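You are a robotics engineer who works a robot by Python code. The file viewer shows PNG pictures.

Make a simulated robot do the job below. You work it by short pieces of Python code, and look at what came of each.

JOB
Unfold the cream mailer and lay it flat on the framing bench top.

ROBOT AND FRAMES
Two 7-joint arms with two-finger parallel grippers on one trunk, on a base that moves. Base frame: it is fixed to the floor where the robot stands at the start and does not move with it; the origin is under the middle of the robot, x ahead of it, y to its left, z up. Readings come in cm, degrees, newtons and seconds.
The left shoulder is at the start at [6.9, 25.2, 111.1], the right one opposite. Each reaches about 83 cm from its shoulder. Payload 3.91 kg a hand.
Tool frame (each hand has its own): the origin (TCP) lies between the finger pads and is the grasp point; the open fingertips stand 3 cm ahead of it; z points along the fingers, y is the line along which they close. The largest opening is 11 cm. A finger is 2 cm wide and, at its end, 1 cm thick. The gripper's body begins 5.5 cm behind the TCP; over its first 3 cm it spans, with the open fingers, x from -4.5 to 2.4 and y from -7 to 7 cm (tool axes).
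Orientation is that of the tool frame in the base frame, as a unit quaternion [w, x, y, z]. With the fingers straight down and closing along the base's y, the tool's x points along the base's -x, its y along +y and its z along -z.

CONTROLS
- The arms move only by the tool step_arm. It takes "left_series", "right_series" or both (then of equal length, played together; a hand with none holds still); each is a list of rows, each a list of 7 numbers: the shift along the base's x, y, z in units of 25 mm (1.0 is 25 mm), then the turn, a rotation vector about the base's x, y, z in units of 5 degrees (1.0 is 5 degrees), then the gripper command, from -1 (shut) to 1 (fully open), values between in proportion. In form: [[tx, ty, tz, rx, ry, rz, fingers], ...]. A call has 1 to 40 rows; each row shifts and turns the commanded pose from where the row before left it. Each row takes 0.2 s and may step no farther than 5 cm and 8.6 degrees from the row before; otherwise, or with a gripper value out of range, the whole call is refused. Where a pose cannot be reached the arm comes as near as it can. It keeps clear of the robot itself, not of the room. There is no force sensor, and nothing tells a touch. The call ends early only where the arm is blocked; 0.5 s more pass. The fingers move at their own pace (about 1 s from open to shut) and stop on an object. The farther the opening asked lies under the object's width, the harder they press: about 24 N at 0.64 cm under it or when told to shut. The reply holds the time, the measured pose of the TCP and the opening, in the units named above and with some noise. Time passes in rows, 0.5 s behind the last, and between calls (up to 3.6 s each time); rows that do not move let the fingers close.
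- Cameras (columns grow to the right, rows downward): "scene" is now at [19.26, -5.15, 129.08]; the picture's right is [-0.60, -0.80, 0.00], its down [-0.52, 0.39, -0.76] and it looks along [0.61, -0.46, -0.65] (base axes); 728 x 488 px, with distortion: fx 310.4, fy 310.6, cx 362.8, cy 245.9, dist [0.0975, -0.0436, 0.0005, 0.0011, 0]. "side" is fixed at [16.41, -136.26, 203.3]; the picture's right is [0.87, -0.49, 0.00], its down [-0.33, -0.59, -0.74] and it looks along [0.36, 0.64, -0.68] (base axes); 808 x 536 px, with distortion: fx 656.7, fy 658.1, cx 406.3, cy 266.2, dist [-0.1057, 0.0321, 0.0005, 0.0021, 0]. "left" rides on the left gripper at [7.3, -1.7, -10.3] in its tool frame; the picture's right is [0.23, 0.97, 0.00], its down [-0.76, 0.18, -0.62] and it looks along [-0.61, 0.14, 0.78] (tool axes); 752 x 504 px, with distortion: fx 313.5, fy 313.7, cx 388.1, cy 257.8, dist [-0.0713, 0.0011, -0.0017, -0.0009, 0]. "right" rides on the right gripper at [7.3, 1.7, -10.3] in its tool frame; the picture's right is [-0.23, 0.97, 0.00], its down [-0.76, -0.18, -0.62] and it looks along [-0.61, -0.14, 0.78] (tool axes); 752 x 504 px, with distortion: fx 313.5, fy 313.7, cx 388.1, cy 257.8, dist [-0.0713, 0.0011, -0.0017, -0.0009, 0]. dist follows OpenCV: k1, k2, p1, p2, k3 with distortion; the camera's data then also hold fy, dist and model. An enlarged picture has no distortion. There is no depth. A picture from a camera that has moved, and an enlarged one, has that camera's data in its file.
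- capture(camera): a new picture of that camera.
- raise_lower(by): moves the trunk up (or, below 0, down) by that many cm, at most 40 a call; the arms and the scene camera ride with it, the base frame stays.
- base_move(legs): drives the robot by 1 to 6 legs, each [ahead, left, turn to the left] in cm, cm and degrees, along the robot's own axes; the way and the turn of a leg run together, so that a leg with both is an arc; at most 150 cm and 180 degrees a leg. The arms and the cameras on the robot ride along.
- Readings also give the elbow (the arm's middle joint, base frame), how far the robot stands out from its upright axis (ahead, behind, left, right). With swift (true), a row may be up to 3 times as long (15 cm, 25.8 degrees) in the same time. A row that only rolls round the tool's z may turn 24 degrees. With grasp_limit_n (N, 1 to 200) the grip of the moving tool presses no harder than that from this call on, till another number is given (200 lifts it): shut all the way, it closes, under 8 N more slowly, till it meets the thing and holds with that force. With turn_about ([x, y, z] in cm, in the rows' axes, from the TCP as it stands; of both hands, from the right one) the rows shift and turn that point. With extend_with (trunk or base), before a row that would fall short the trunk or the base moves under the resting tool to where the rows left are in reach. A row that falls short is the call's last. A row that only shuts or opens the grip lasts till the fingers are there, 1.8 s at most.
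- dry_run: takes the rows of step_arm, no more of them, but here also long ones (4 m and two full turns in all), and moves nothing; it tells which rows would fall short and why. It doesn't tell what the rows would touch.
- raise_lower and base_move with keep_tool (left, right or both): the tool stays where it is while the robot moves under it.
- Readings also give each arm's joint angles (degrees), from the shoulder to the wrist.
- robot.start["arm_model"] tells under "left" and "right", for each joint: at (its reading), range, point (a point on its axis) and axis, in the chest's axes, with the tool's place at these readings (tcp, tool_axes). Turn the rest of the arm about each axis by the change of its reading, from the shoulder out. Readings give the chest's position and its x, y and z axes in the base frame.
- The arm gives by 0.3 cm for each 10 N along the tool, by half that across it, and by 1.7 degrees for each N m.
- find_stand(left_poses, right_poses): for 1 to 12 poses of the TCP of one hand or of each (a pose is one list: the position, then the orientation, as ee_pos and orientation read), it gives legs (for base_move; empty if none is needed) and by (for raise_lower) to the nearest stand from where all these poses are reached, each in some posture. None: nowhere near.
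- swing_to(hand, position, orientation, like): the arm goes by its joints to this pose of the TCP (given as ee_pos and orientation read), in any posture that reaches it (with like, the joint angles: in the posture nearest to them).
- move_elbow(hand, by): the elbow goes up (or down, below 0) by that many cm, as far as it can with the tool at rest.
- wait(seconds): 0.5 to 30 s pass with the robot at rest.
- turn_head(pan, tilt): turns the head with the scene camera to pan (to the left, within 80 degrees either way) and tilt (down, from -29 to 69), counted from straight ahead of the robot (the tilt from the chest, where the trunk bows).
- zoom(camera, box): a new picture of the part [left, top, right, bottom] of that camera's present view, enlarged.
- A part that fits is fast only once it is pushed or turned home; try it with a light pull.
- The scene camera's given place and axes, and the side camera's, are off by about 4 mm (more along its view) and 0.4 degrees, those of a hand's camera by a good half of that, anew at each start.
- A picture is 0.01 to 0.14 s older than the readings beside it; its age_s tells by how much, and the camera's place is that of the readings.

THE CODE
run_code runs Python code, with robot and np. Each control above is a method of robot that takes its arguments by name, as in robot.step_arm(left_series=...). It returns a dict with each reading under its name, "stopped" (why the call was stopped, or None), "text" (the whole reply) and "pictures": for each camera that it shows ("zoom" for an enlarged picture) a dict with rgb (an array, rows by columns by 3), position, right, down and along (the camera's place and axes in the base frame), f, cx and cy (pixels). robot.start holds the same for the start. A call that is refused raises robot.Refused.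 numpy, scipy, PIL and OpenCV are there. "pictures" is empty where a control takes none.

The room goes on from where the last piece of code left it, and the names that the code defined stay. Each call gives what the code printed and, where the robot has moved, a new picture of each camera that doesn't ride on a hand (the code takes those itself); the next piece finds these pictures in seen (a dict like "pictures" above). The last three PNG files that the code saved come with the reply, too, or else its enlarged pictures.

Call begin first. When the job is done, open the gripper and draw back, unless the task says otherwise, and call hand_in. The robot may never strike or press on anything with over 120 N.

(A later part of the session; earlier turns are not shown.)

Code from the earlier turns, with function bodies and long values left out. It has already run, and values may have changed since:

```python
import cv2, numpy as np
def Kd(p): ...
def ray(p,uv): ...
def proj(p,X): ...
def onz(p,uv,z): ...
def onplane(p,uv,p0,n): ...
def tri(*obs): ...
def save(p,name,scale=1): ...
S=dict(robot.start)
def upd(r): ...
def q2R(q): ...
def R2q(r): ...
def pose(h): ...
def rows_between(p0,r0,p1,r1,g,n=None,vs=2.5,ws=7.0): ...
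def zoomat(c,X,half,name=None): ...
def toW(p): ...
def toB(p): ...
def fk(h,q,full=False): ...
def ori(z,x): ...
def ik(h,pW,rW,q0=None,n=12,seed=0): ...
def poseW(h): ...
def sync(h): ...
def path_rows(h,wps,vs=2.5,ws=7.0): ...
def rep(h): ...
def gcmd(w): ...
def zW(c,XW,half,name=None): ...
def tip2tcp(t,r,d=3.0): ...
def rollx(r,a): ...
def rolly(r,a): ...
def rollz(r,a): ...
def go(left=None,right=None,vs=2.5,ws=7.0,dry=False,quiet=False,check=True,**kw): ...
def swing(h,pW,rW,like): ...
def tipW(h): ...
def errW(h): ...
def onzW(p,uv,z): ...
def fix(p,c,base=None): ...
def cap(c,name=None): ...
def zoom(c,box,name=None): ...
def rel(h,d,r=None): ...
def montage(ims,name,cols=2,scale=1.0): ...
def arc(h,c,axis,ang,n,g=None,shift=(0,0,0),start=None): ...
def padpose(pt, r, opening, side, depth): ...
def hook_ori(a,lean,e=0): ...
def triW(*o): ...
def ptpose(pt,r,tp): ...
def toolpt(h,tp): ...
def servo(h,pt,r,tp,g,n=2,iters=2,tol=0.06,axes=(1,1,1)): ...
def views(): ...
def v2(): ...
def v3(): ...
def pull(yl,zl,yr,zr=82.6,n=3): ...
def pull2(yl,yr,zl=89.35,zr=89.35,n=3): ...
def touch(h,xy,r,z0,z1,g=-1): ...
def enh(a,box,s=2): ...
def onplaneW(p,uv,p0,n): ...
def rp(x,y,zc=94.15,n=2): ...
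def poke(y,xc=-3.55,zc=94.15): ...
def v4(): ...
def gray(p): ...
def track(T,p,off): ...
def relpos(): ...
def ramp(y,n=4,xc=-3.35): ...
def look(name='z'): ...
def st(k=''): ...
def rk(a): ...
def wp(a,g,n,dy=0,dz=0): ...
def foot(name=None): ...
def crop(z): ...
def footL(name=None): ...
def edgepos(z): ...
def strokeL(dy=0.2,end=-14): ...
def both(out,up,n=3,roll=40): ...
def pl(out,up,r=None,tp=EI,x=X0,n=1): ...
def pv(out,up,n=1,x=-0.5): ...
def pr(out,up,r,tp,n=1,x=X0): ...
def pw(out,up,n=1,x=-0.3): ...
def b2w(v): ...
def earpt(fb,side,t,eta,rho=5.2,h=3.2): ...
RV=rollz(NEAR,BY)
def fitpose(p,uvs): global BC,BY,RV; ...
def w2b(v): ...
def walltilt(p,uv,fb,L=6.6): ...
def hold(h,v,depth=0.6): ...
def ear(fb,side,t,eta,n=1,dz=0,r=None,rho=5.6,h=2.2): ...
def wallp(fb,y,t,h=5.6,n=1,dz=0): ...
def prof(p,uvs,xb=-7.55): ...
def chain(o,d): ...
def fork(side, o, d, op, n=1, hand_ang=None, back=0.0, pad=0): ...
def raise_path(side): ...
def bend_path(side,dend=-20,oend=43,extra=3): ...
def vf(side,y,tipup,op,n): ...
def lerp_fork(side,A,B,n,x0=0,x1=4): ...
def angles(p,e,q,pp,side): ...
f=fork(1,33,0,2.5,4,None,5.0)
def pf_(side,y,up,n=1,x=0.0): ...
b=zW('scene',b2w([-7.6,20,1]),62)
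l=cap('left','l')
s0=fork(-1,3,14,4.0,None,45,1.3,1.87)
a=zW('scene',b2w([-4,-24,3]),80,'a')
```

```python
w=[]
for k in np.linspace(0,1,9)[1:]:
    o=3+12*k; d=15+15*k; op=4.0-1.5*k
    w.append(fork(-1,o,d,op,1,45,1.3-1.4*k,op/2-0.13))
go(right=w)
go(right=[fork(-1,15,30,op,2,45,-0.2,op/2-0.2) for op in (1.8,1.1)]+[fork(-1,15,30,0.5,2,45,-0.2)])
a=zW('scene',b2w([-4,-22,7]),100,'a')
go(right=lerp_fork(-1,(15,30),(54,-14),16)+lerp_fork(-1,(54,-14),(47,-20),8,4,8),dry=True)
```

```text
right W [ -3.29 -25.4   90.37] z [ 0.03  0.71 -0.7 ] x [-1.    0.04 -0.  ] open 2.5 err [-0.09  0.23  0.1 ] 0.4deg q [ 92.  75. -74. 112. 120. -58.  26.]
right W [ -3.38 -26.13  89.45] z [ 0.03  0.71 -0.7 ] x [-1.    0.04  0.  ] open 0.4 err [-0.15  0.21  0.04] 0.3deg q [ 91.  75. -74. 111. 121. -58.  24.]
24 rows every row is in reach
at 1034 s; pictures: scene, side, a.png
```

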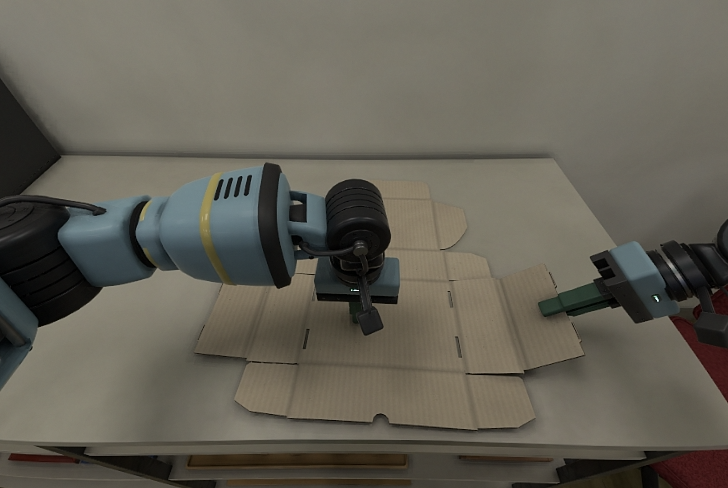

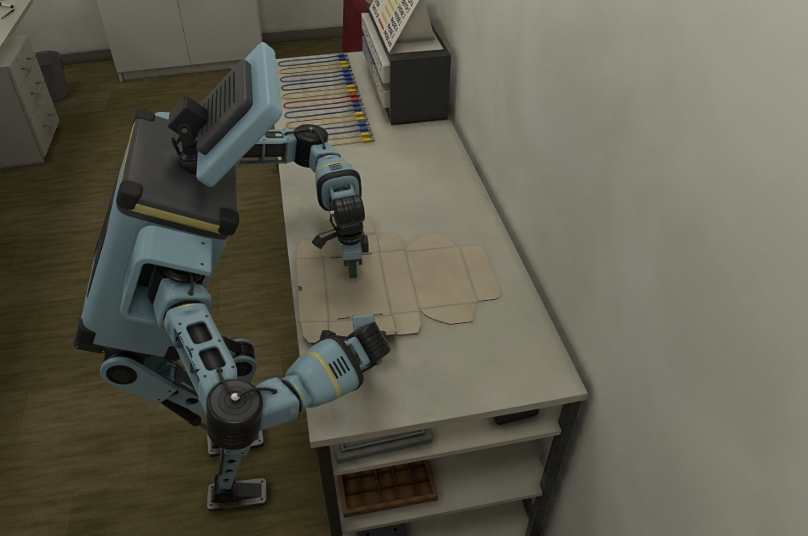

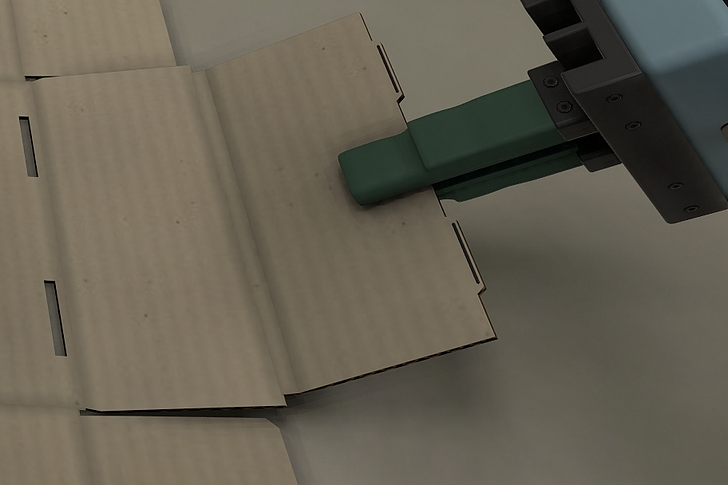

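```python
go(right=lerp_fork(-1,(15,30),(54,-14),16))
r=upd(robot.wait(seconds=2))
go(right=lerp_fork(-1,(54,-14),(47,-21),8,4,8)); print('elbow',toW(S['right_elbow']))
a=zW('scene',b2w([-4,-20,8]),100)
r=upd(robot.wait(seconds=12))
go(right=lerp_fork(-1,(47,-21),(33,0),8,8,0))
go(right=[fork(-1,33,0,2.5,4,None,-0.2),fork(-1,33,0,2.5,6,None,5.0)])
f=fork(-1,33,0,2.5,4,None,5.0)
go(right=[(f[0]+[0,0,5],)+f[1:]])
b=zW('scene',b2w([-4,-20,5]),100); montage([a,b],'s',2)
go(right=[pf_(-1,19.8,12,None),pf_(-1,19.6,4.5,4),pf_(-1,20.4,0.6,6),pf_(-1,20.5,-0.7,3)])
r=upd(robot.wait(seconds=20))
go(right=[pf_(-1,20.5,4,4),pf_(-1,24,13,5,-2)])
b=zW('scene',b2w([-7.6,-20,1]),62,'b'); rr=cap('right','r')
```

```text
right W [ -3.16 -23.79  93.44] z [ 0.04  0.81 -0.59] x [-1.    0.05  0.  ] open 0.61 err [-0.05 -0.01  0.19] 0.1deg q [ 91.  75. -70. 112. 129. -56.  22.]
right W [ -3.21 -25.32  91.14] z [ 0.05  0.95 -0.31] x [-1.    0.05 -0.  ] open 0.58 err [-0.02  0.19 -0.01] 0.4deg q [ 81.  76. -71. 104. 154. -56.  -6.]
elbow [-31.29 -55.55 105.61]
right W [ -3.45 -26.03  90.42] z [ 0.04  0.84 -0.54] x [-1.    0.04 -0.  ] open 0.47 err [-0.23  0.27 -0.02] 0.2deg q [ 87.  76. -73. 108. 136. -56.  10.]
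right W [ -3.73 -30.37  93.37] z [ 0.04  0.84 -0.55] x [-1.    0.04 -0.  ] open 2.54 err [-0.31  0.29  0.1 ] 0.2deg q [ 88.  81. -70. 105. 140. -63.   8.]
right W [ -3.59 -30.41  98.2 ] z [ 0.04  0.84 -0.55] x [-1.    0.04 -0.  ] open 2.54 err [-0.18  0.25 -0.07] 0.2deg q [ 92.  82. -66. 107. 140. -67.  14.]
right W [ -3.03 -21.24  85.24] z [ 0.  0. -1.] x [-1.    0.04 -0.  ] open 0.01 err [-0.01  0.32  0.81] 0.3deg q [105.  52. -86. 117.  79. -87.  68.]
right W [ -5.55 -24.8   98.06] z [-0.    0.01 -1.  ] x [-1.    0.04  0.  ] open 0.01 err [-0.39  0.17 -0.07] 0.4deg q [118.  60. -78. 123.  96. -99.  67.]
at 1087 s; pictures: scene, side, s.png, b.png, r.png
```

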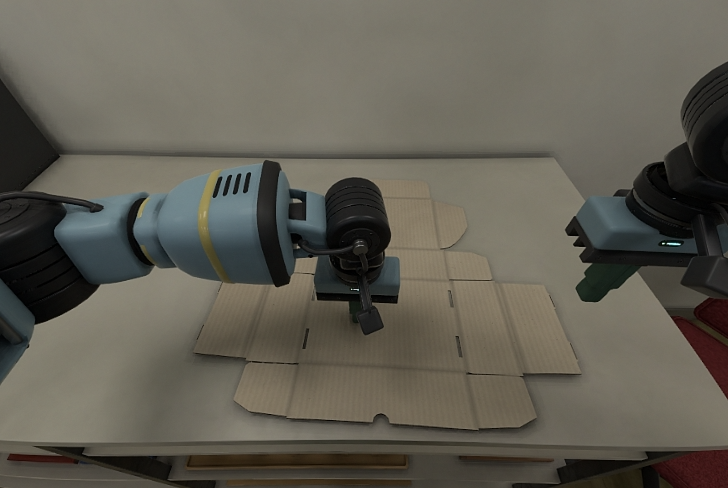

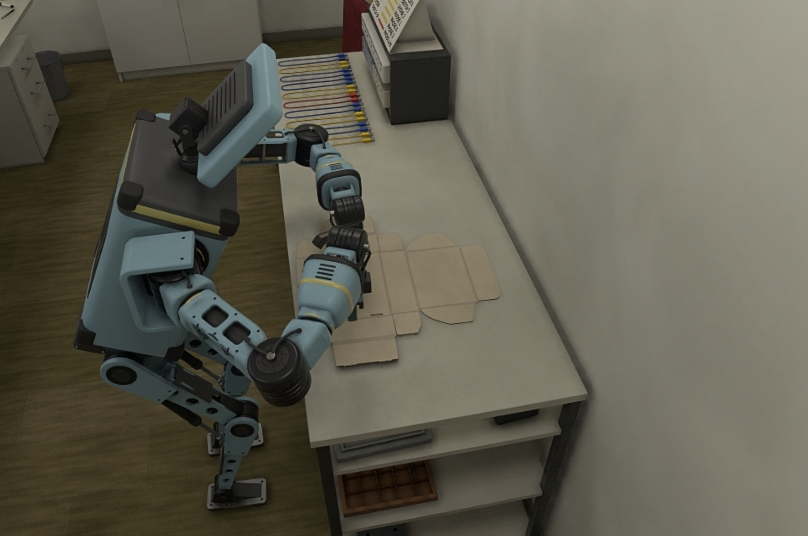

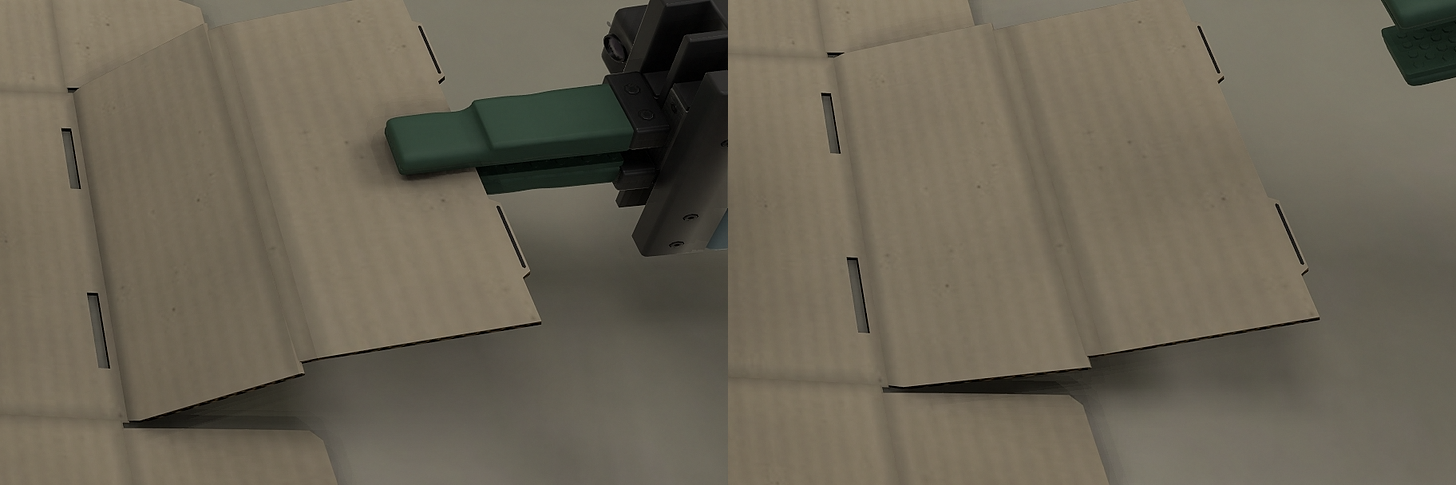

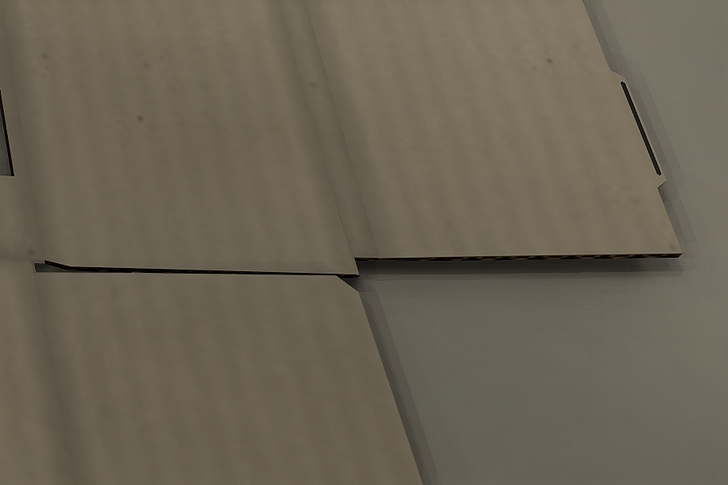

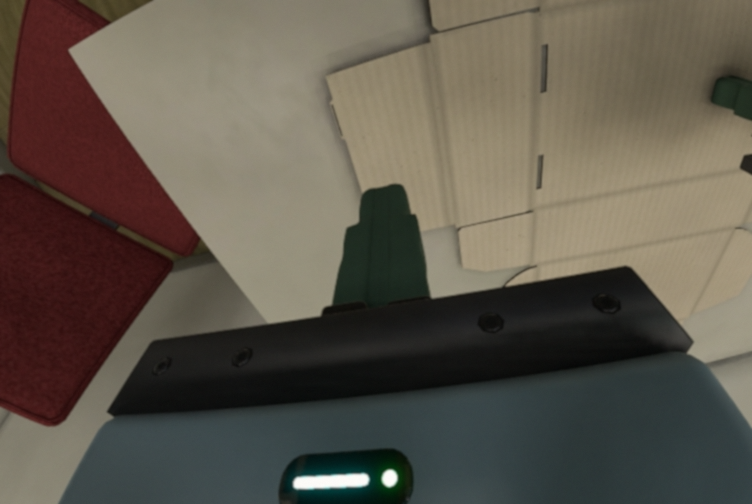

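```python
print(w2b(triW((b,(680,253)),(rr,(326,75)))[0]))
go(left=[rel('left',[0,0,2])+(-1,3),rel('left',[0,0,5])+(-1,4)],quiet=True)
for xb in (-11.8,11.6):
    go(left=[pf_(1,17.5,6,None,xb),pf_(1,17.5,1.6,4,xb),pf_(1,17.5,-0.45,4,xb)],right=[pf_(-1,17.5,6,None,xb),pf_(-1,17.5,1.6,4,xb),pf_(-1,17.5,-0.3,4,xb)])
    r=upd(robot.wait(seconds=30))
    go(left=[pf_(1,17.5,6,5,xb)],right=[pf_(-1,17.5,6,5,xb)],quiet=True)
go(left=[pf_(1,17,12,None,-6)],right=[pf_(-1,17,12,None,-6)])
l=cap('left','l'); rr=cap('right','r'); sc=zW('scene',b2w([-10,0,0]),190,'sc')
```

```text
[ -7.47 -26.92   1.62]
left W [-13.34  16.8   85.25] z [ 0.01 -0.01 -1.  ] x [-1.    0.04 -0.01] open 0.0 err [-0.19 -0.11  0.57] 0.5deg q [ 105.   44.  -90.  135. -105.   90.  -92.]
right W [-14.75 -17.85  85.27] z [ 0.  0. -1.] x [-1.    0.04 -0.  ] open 0.01 err [-0.08  0.2   0.44] 0.1deg q [103.  53. -90. 140.  74. -89.  90.]
left W [10.07 15.73 85.21] z [ 0.01 -0.01 -1.  ] x [-1.    0.04 -0.01] open 0.0 err [-0.15 -0.17  0.53] 0.5deg q [ 109.   26.  -87.   81.  -98.   87. -128.]
right W [  8.71 -18.84  85.34] z [ 0.  0. -1.] x [-1.    0.04 -0.  ] open 0.01 err [0.   0.23 0.51] 0.3deg q [107.  37. -84.  88.  81. -88.  54.]
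left W [-7.58 16.11 97.42] z [ 0.   -0.01 -1.  ] x [-1.    0.04 -0.  ] open 0.0 err [-0.2  -0.05  0.29] 0.4deg q [118.  40. -79. 124. -85.  99. -98.]
right W [ -8.88 -17.73  97.07] z [ 0.  0. -1.] x [-1.    0.04 -0.  ] open 0.01 err [-0.02  0.08 -0.06] 0.1deg q [ 115.   50.  -76.  130.   95. -100.   83.]
at 1161 s; pictures: scene, side, l.png, r.png, sc.png
```

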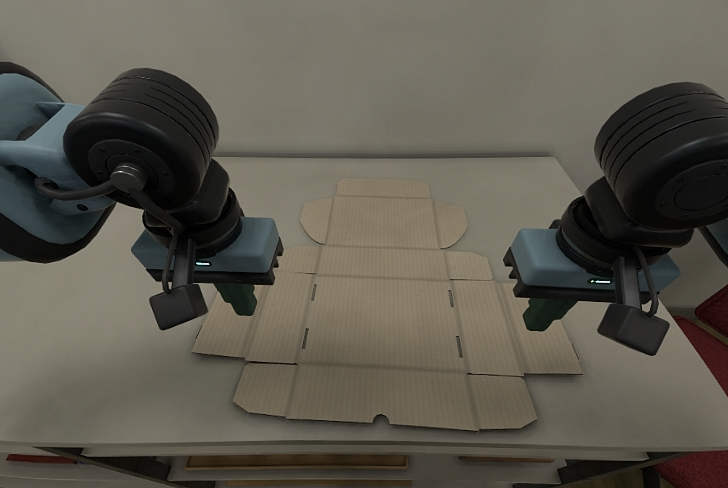

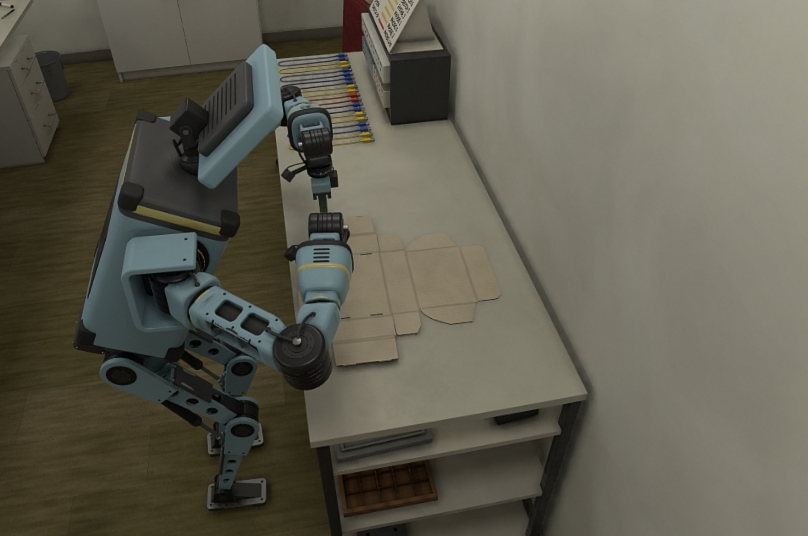

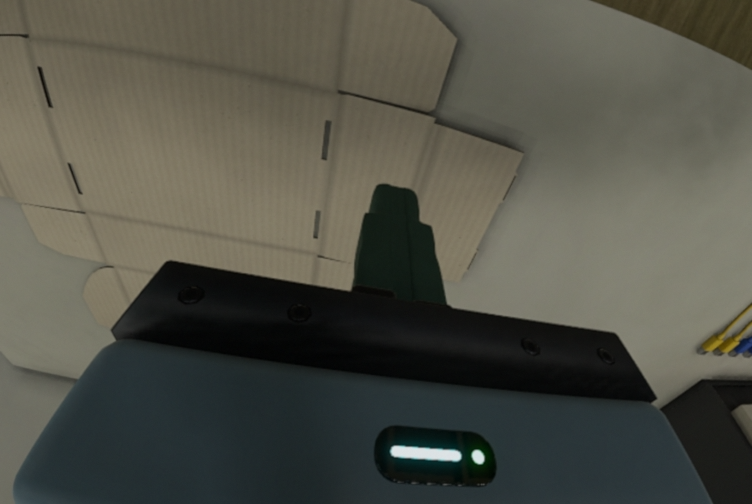

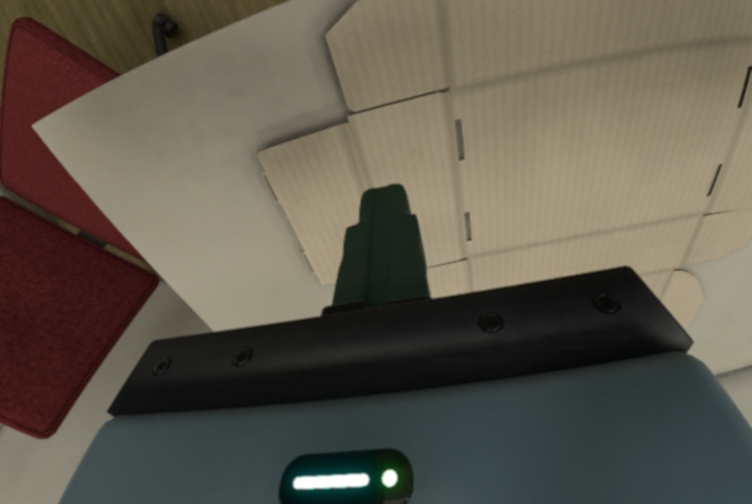

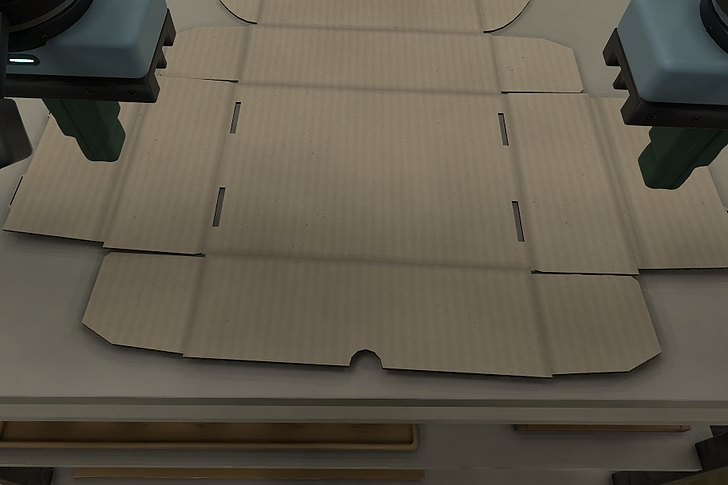

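```python
s_full=cap('scene')
for n,(u,p,v) in {'L slot':((217,226),l,(328,122)),'L ear tip':((82,322),l,(457,38)),'L edge':((3,230),l,(523,153)),'L P':((104,248),l,(435,117)),'R slot':((520,241),rr,(458,121)),'R ear tip':((661,353),rr,(326,36)),'R P':((638,274),rr,(348,115))}.items():
    q=triW((sc,u),(p,v)); print(n,w2b(q[0]),q[1])
q=triW((s_full,(583,374)),(rr,(257,152))); print('R edge',w2b(q[0]),q[1])
print('front corners on z=82.9',onzW(sc,(184,357),82.9),onzW(sc,(552,377),82.9),onzW(sc,(630,371),83.0),'bench edge',onzW(sc,(600,401),82.0))
```

```text
L slot [-5.61 11.82 -0.29] [0.01 0.01]
L ear tip [-13.42  19.62   0.95] [0.03 0.03]
L edge [-7.47 27.33  1.49] [0.1 0.1]
L P [-8.12 19.81  0.58] [0.01 0.01]
R slot [ -5.85 -11.46   0.51] [0.16 0.16]
R ear tip [-13.35 -19.36   1.09] [0.19 0.19]
R P [ -8.22 -19.37   1.14] [0.11 0.11]
R edge [ -7.31 -27.34   1.03] [0.18 0.18]
front corners on z=82.9 [-16.79  11.79  82.9 ] [-17.83 -12.49  82.9 ] [-17.47 -17.66  83.  ] bench edge [-19.01 -15.58  82.  ]
at 1161 s; pictures: none, as the robot has not moved
```

```python
s0=fork(1,3,9,4.0,None,45,1.4,1.87); dz=np.array([0,0,-0.25])
go(left=[(s0[0]+[0,3.0,6],)+s0[1:],(s0[0]+[0,3.0,0]+dz,)+s0[1:3]+(6,)],right=hold('right',(0,-4),0.7))
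print('pad corner',w2b(toolpt('left',[0,2,3])),'low corner',w2b(toolpt('left',[0,3,3])))
go(left=[(s0[0]+dz,)+s0[1:3]+(6,)])
a=zW('scene',b2w([-3,26,2]),60,'a')
```

```text
left W [-1.14 29.1  86.27] z [-0.03 -0.71 -0.7 ] x [-1.    0.04 -0.  ] open 4.0 err [-0.21 -0.18  0.09] 0.6deg q [  86.   68.  -68.  102.  -60.   64. -163.]
right W [-2.21 -4.82 85.41] z [ 0.  0. -1.] x [-1.    0.04 -0.  ] open 0.01 err [0.09 0.26 0.85] 0.2deg q [108.  25. -89. 106.  80. -89.  84.]
pad corner [-0.32 29.45  0.61] low corner [-0.33 30.15 -0.1 ]
left W [-1.1  26.23 86.38] z [-0.03 -0.71 -0.7 ] x [-1.    0.04 -0.  ] open 4.0 err [-0.16 -0.06  0.2 ] 0.4deg q [  88.   65.  -71.  104.  -63.   62. -158.]
at 1167 s; pictures: scene, side, a.png
```

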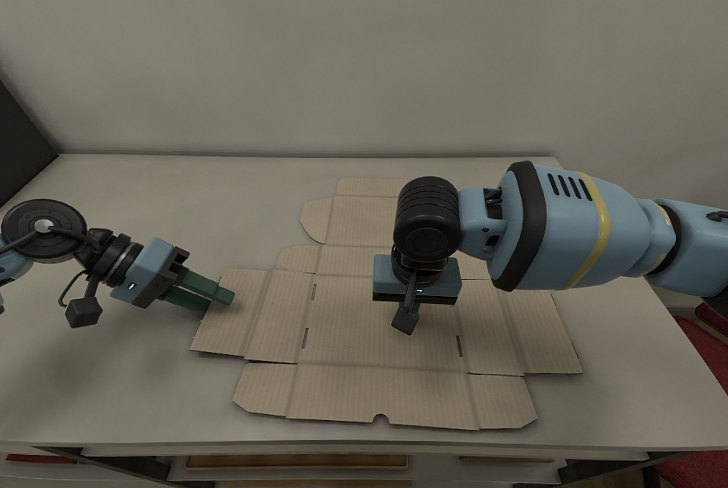

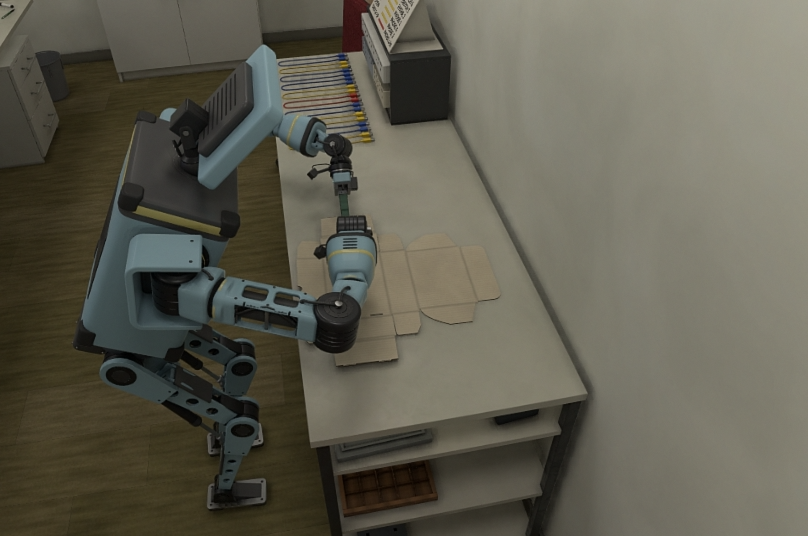

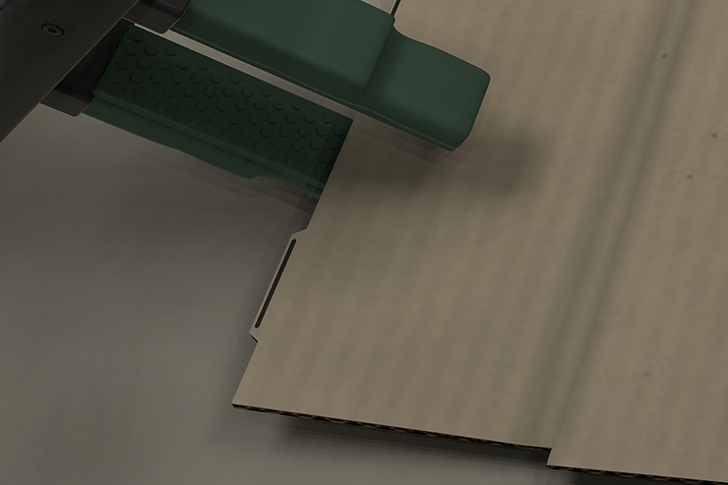

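```python
def setside(h,side,dend):
    G=lambda w: go(**{h:w},quiet=True)
    w=[]
    for k in np.linspace(0,1,11)[1:]:
        o=3+15*k; d=9+18*k; op=4.0-1.5*k
        w.append(fork(side,o,d,op,1,45,1.4-1.5*k,op/2-0.13))
    G(w)
    G([fork(side,18,27,op,2,45,-0.2,op/2-0.2) for op in (1.8,1.1)]+[fork(side,18,27,0.5,2,45,-0.2)])
    G(lerp_fork(side,(18,27),(56,-14),16)); upd(robot.wait(seconds=4))
    G(lerp_fork(side,(56,-14),(49,dend),8,4,8)); rep(h); print('elbow',toW(S[h+'_elbow']))
    a=zW('scene',b2w([-4,side*20,8]),100)
    upd(robot.wait(seconds=30)); upd(robot.wait(seconds=15))
    G(lerp_fork(side,(49,dend),(36,0),8,8,0))
    G([fork(side,36,0,2.5,4,None,-0.2),fork(side,36,0,2.5,6,None,5.0)])
    f=fork(side,36,0,2.5,4,None,5.0); G([(f[0]+[0,0,5],)+f[1:]])
    b=zW('scene',b2w([-4,side*20,5]),100); montage([a,b],'s',2)
    G([pf_(side,19.6,13,None),pf_(side,19.2,5.5,4),pf_(side,20.3,0.6,7),pf_(side,20.4,-0.7,3)]); rep(h)
    upd(robot.wait(seconds=30)); upd(robot.wait(seconds=15))
    G([pf_(side,20.4,4,4),pf_(side,24,13,5,-2)])
    return zW('scene',b2w([-7.6,side*20,1]),62,'b')
b=setside('left',1,-23)
```

```text
left W [-1.13 22.87 91.63] z [-0.04 -0.95 -0.31] x [-1.    0.04 -0.  ] open 0.68 err [-0.06 -0.28  0.3 ] 0.2deg q [  73.   63.  -54.  102.  -40.   61. -172.]
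elbow [-27.73  54.96  99.43]
left W [-1.5  19.22 85.24] z [ 0.   -0.01 -1.  ] x [-1.    0.04 -0.  ] open 0.0 err [-0.27 -0.09  0.81] 0.5deg q [ 105.   42.  -85.  112. -101.   89. -114.]
at 1284 s; pictures: scene, side, s.png, b.png
```

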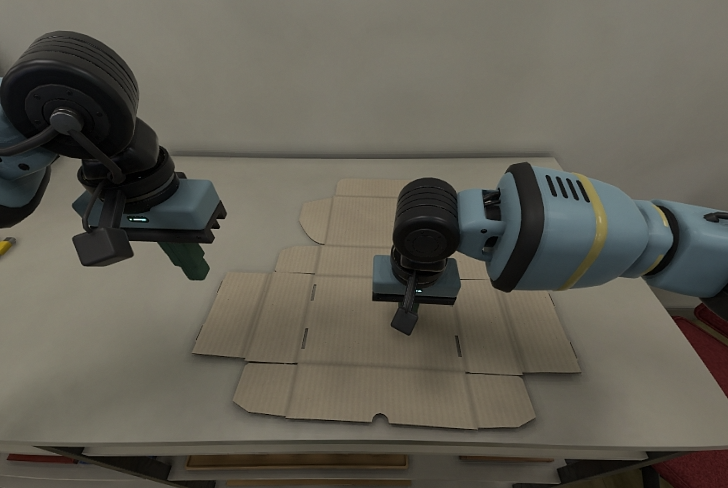

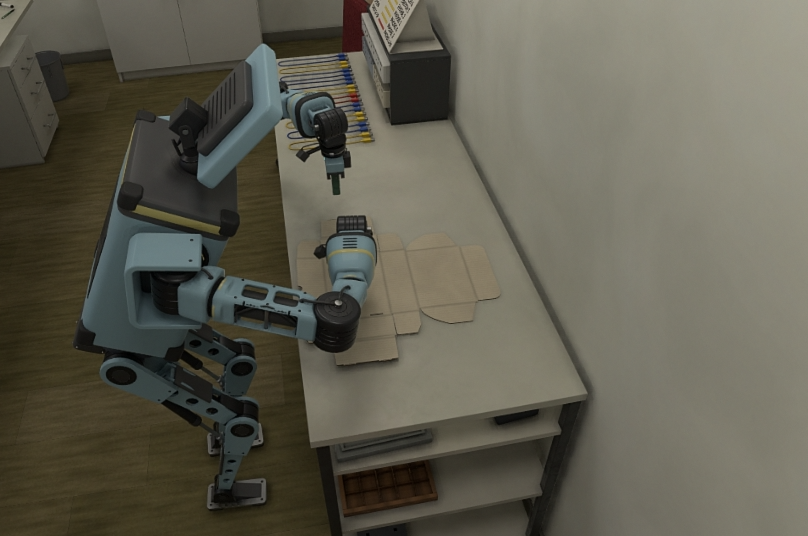

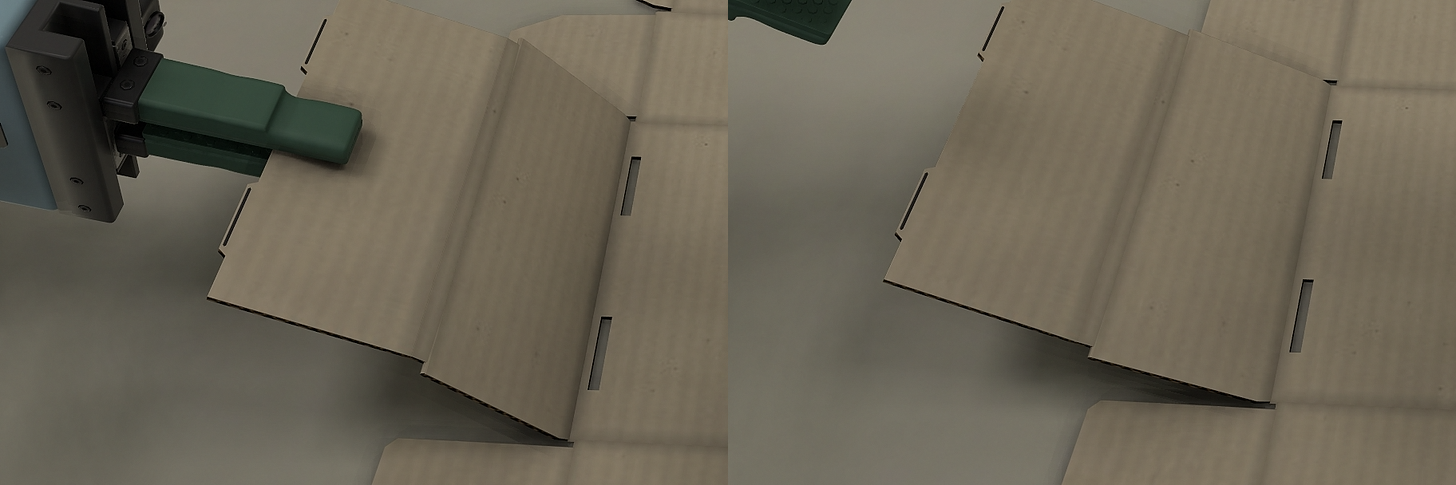

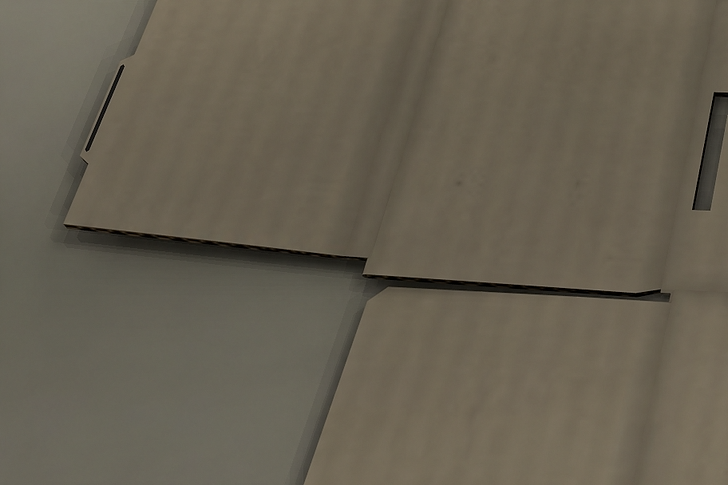

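```python
go(right=[rel('right',[0,0,2.5])+(-1,4),pf_(-1,17,2.5,None),pf_(-1,17,-0.25,4)],left=[pf_(1,17,5,None),pf_(1,17,2.5,3),pf_(1,17,-0.45,4)])
go(left=[rel('left',[3.2,0,0])+(-1,10)],right=[rel('right',[3.2,0,0])+(-1,10)])
go(left=[rel('left',[-0.15,0,0.4])+(-1,2),rel('left',[-0.15,0,4])+(-1,4),rel('left',[-0.15,0,14])+(-1,5)],right=[rel('right',[-0.15,0,0.4])+(-1,2),rel('right',[-0.15,0,4])+(-1,4),rel('right',[-0.15,0,14])+(-1,5)])
go(left=[([-6,36,106],RV,1,None)],right=[([-6,-38,106],RV,1,None)])
sc=zW('scene',[5,-1,82],215,'sc')
```

```text
left W [-1.62 15.83 85.28] z [ 0.01 -0.01 -1.  ] x [-1.    0.04 -0.01] open 0.0 err [-0.23 -0.07  0.6 ] 0.5deg q [ 106.   37.  -86.  111. -101.   90. -110.]
right W [ -2.93 -17.88  85.31] z [ 0.  0. -1.] x [-1.    0.04 -0.  ] open 0.01 err [-0.07  0.18  0.43] 0.3deg q [107.  47. -88. 116.  80. -88.  73.]
left W [ 1.52 15.78 85.31] z [-0.   -0.01 -1.  ] x [-1.    0.04  0.  ] open 0.0 err [-0.29 -0.12  0.63] 0.5deg q [ 106.   35.  -85.  103. -100.   90. -114.]
right W [  0.05 -17.79  85.29] z [-0.  0. -1.] x [-1.    0.04  0.  ] open 0.01 err [-0.29  0.27  0.41] 0.2deg q [108.  44. -88. 109.  81. -87.  68.]
left W [ 1.4  16.06 98.95] z [-0.   -0.01 -1.  ] x [-1.    0.04  0.  ] open 0.0 err [-0.26  0.16  0.27] 0.6deg q [ 119.   34.  -78.  104.  -87.  101. -113.]
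right W [  0.13 -18.08  98.92] z [-0.  0. -1.] x [-1.    0.04  0.  ] open 0.01 err [-0.05 -0.02  0.04] 0.3deg q [ 120.   44.  -80.  110.   95. -100.   69.]
left W [ -6.26  35.86 106.33] z [ 0.01 -0.01 -1.  ] x [-1.    0.04 -0.01] open 11.02 err [-0.26 -0.14  0.33] 0.8deg q [ 127.   68.  -73.  117.  -76.  109. -131.]
right W [ -6.06 -37.62 105.95] z [-0.  0. -1.] x [-1.    0.04  0.  ] open 10.96 err [-0.06  0.38 -0.05] 0.1deg q [ 125.   74.  -71.  114.  102. -111.   45.]
at 1295 s; pictures: scene, side, sc.png
```

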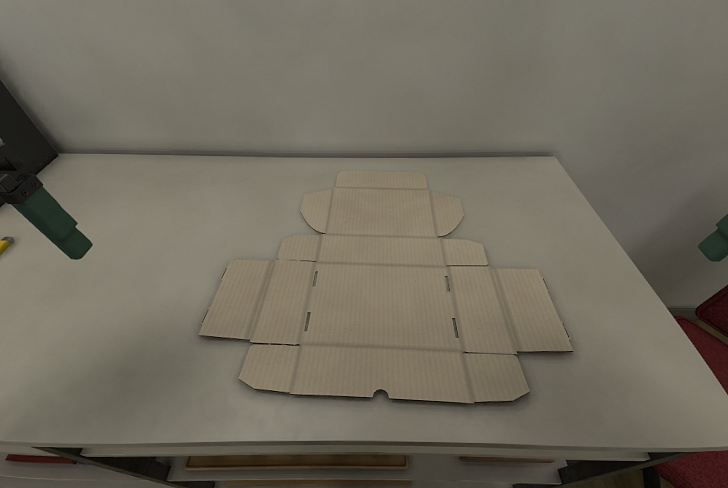

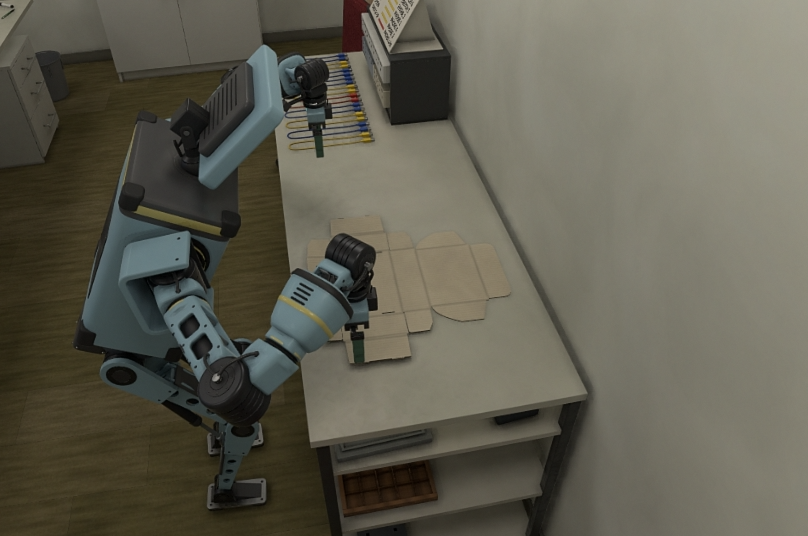

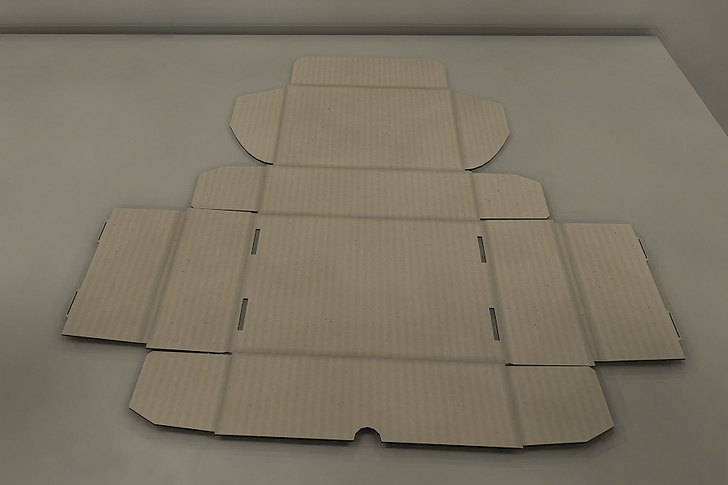

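```python
r=upd(robot.base_move(legs=[[-22,0,0]])); print(r['stopped'],S['robot x, y, heading']); sync('left'); sync('right')
r=upd(robot.turn_head(pan=0,tilt=35))
r=upd(robot.wait(seconds=30))
sc=zW('scene',[8,-1,82],165,'sc'); sd=zW('side',[11,-1,82],140,'sd')
rep('left'); rep('right')
```

```text
None [2.63, 2.32, -17.4]
left W [-27.59  35.7  106.34] z [ 0.   -0.01 -1.  ] x [-1.    0.04 -0.  ] open 11.02 err [ 0.02  0.01 -0.03] 0.2deg q [ 127.   68.  -73.  117.  -75.  110. -131.]
right W [-27.42 -37.85 106.04] z [-0.  0. -1.] x [-1.    0.04  0.  ] open 10.96 err [ 0.02  0.01 -0.03] 0.0deg q [ 125.   74.  -72.  114.  102. -111.   45.]
at 1328 s; pictures: scene, side, sc.png, sd.png
```

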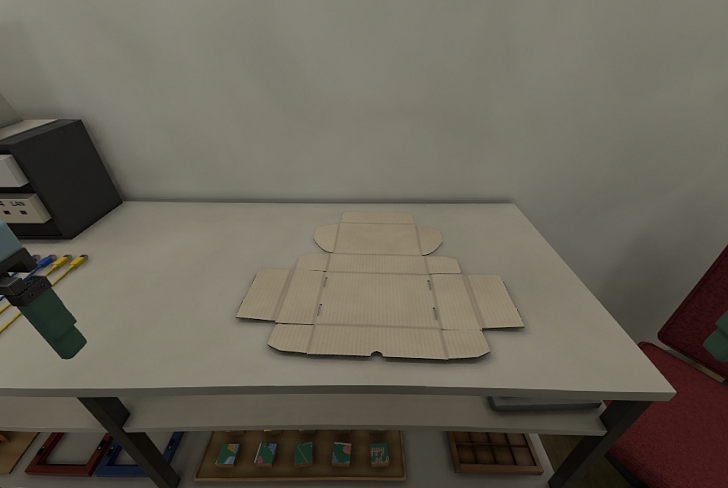

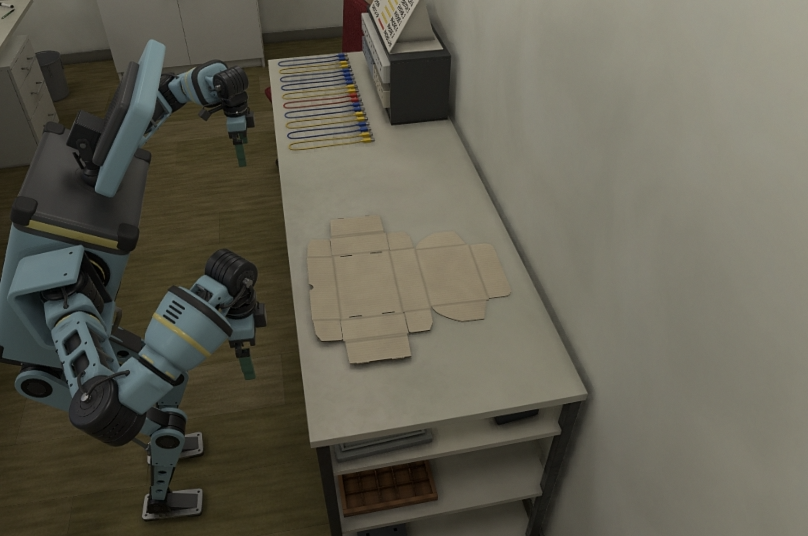

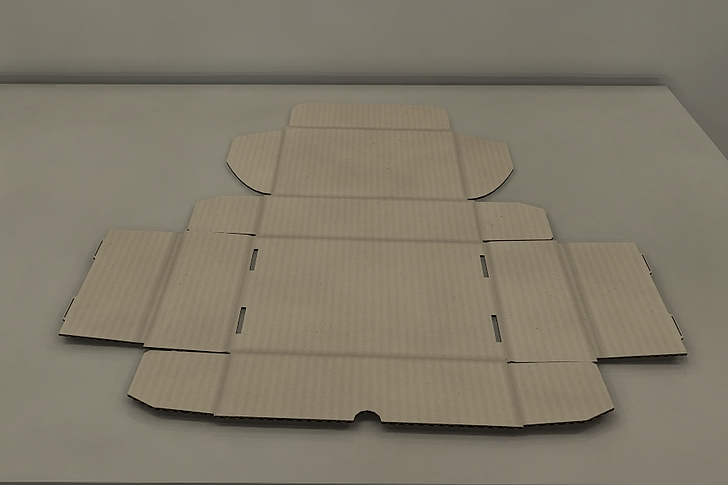

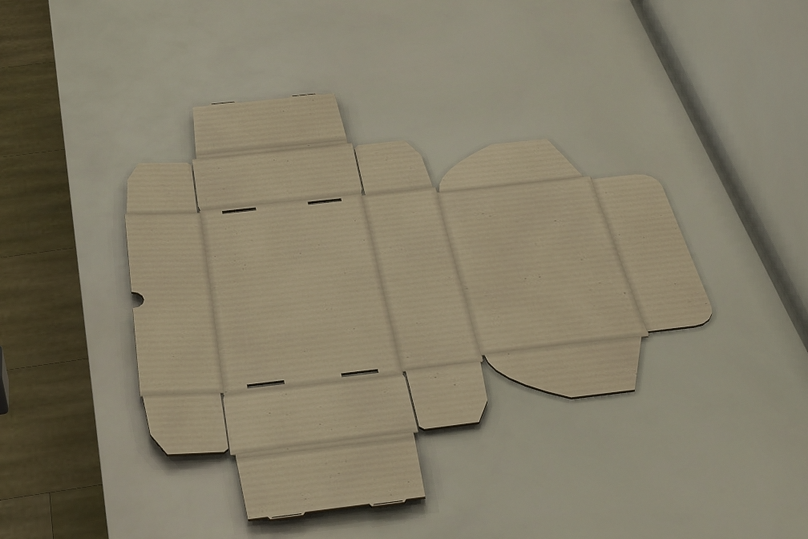

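```python
P={'slot FL':((241,320),(239,210)),'slot FR':((496,328),(266,383)),'slot BL':((254,259),(325,201)),'slot BR':((484,266),(360,372)),
'left edge front':((58,334),(193,108)),'left edge back':((109,229),(337,95)),'right edge front':((688,353),(248,518)),'right edge back':((634,243),(425,497)),
'front L ear':((126,393),(133,164)),'front R ear':((614,407),(167,453)),'front wall L':((214,413),(125,213)),'front wall R':((523,425),(141,396)),
'back R ear':((545,210),(479,423)),'dust R':((506,142),(635,389)),'dust L':((232,136),(551,140))}
Z={k:triW((sc,a),(sd,b))[0] for k,(a,b) in P.items()}
z0=np.mean([Z[k][2] for k in Z if 'slot' in k])
for k,v in Z.items(): print(k,v[:2],round(v[2]-z0,2))
```

```text
slot FL [-2.99 10.86] -0.04
slot FR [ -3.81 -12.61] 0.03
slot BL [ 5.42 10.5 ] -0.02
slot BR [  4.55 -12.93] 0.03
left edge front [-5.53 26.82] 0.67
left edge back [ 9.4  26.34] 0.48
right edge front [ -7.56 -28.29] 1.15
right edge back [  7.1 -28.8] 0.98
front L ear [-12.31  18.88] 1.02
front R ear [-13.24 -20.08] 1.26
front wall L [-13.85  11.63] 0.86
front wall R [-14.7  -12.65] 0.81
back R ear [ 13.44 -21.21] 0.37
dust R [ 27.88 -19.75] 0.17
dust L [29.64 15.8 ] -0.3
at 1328 s; pictures: none, as the robot has not moved
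```

Request:
hand_in()

```text
Handed in.
```

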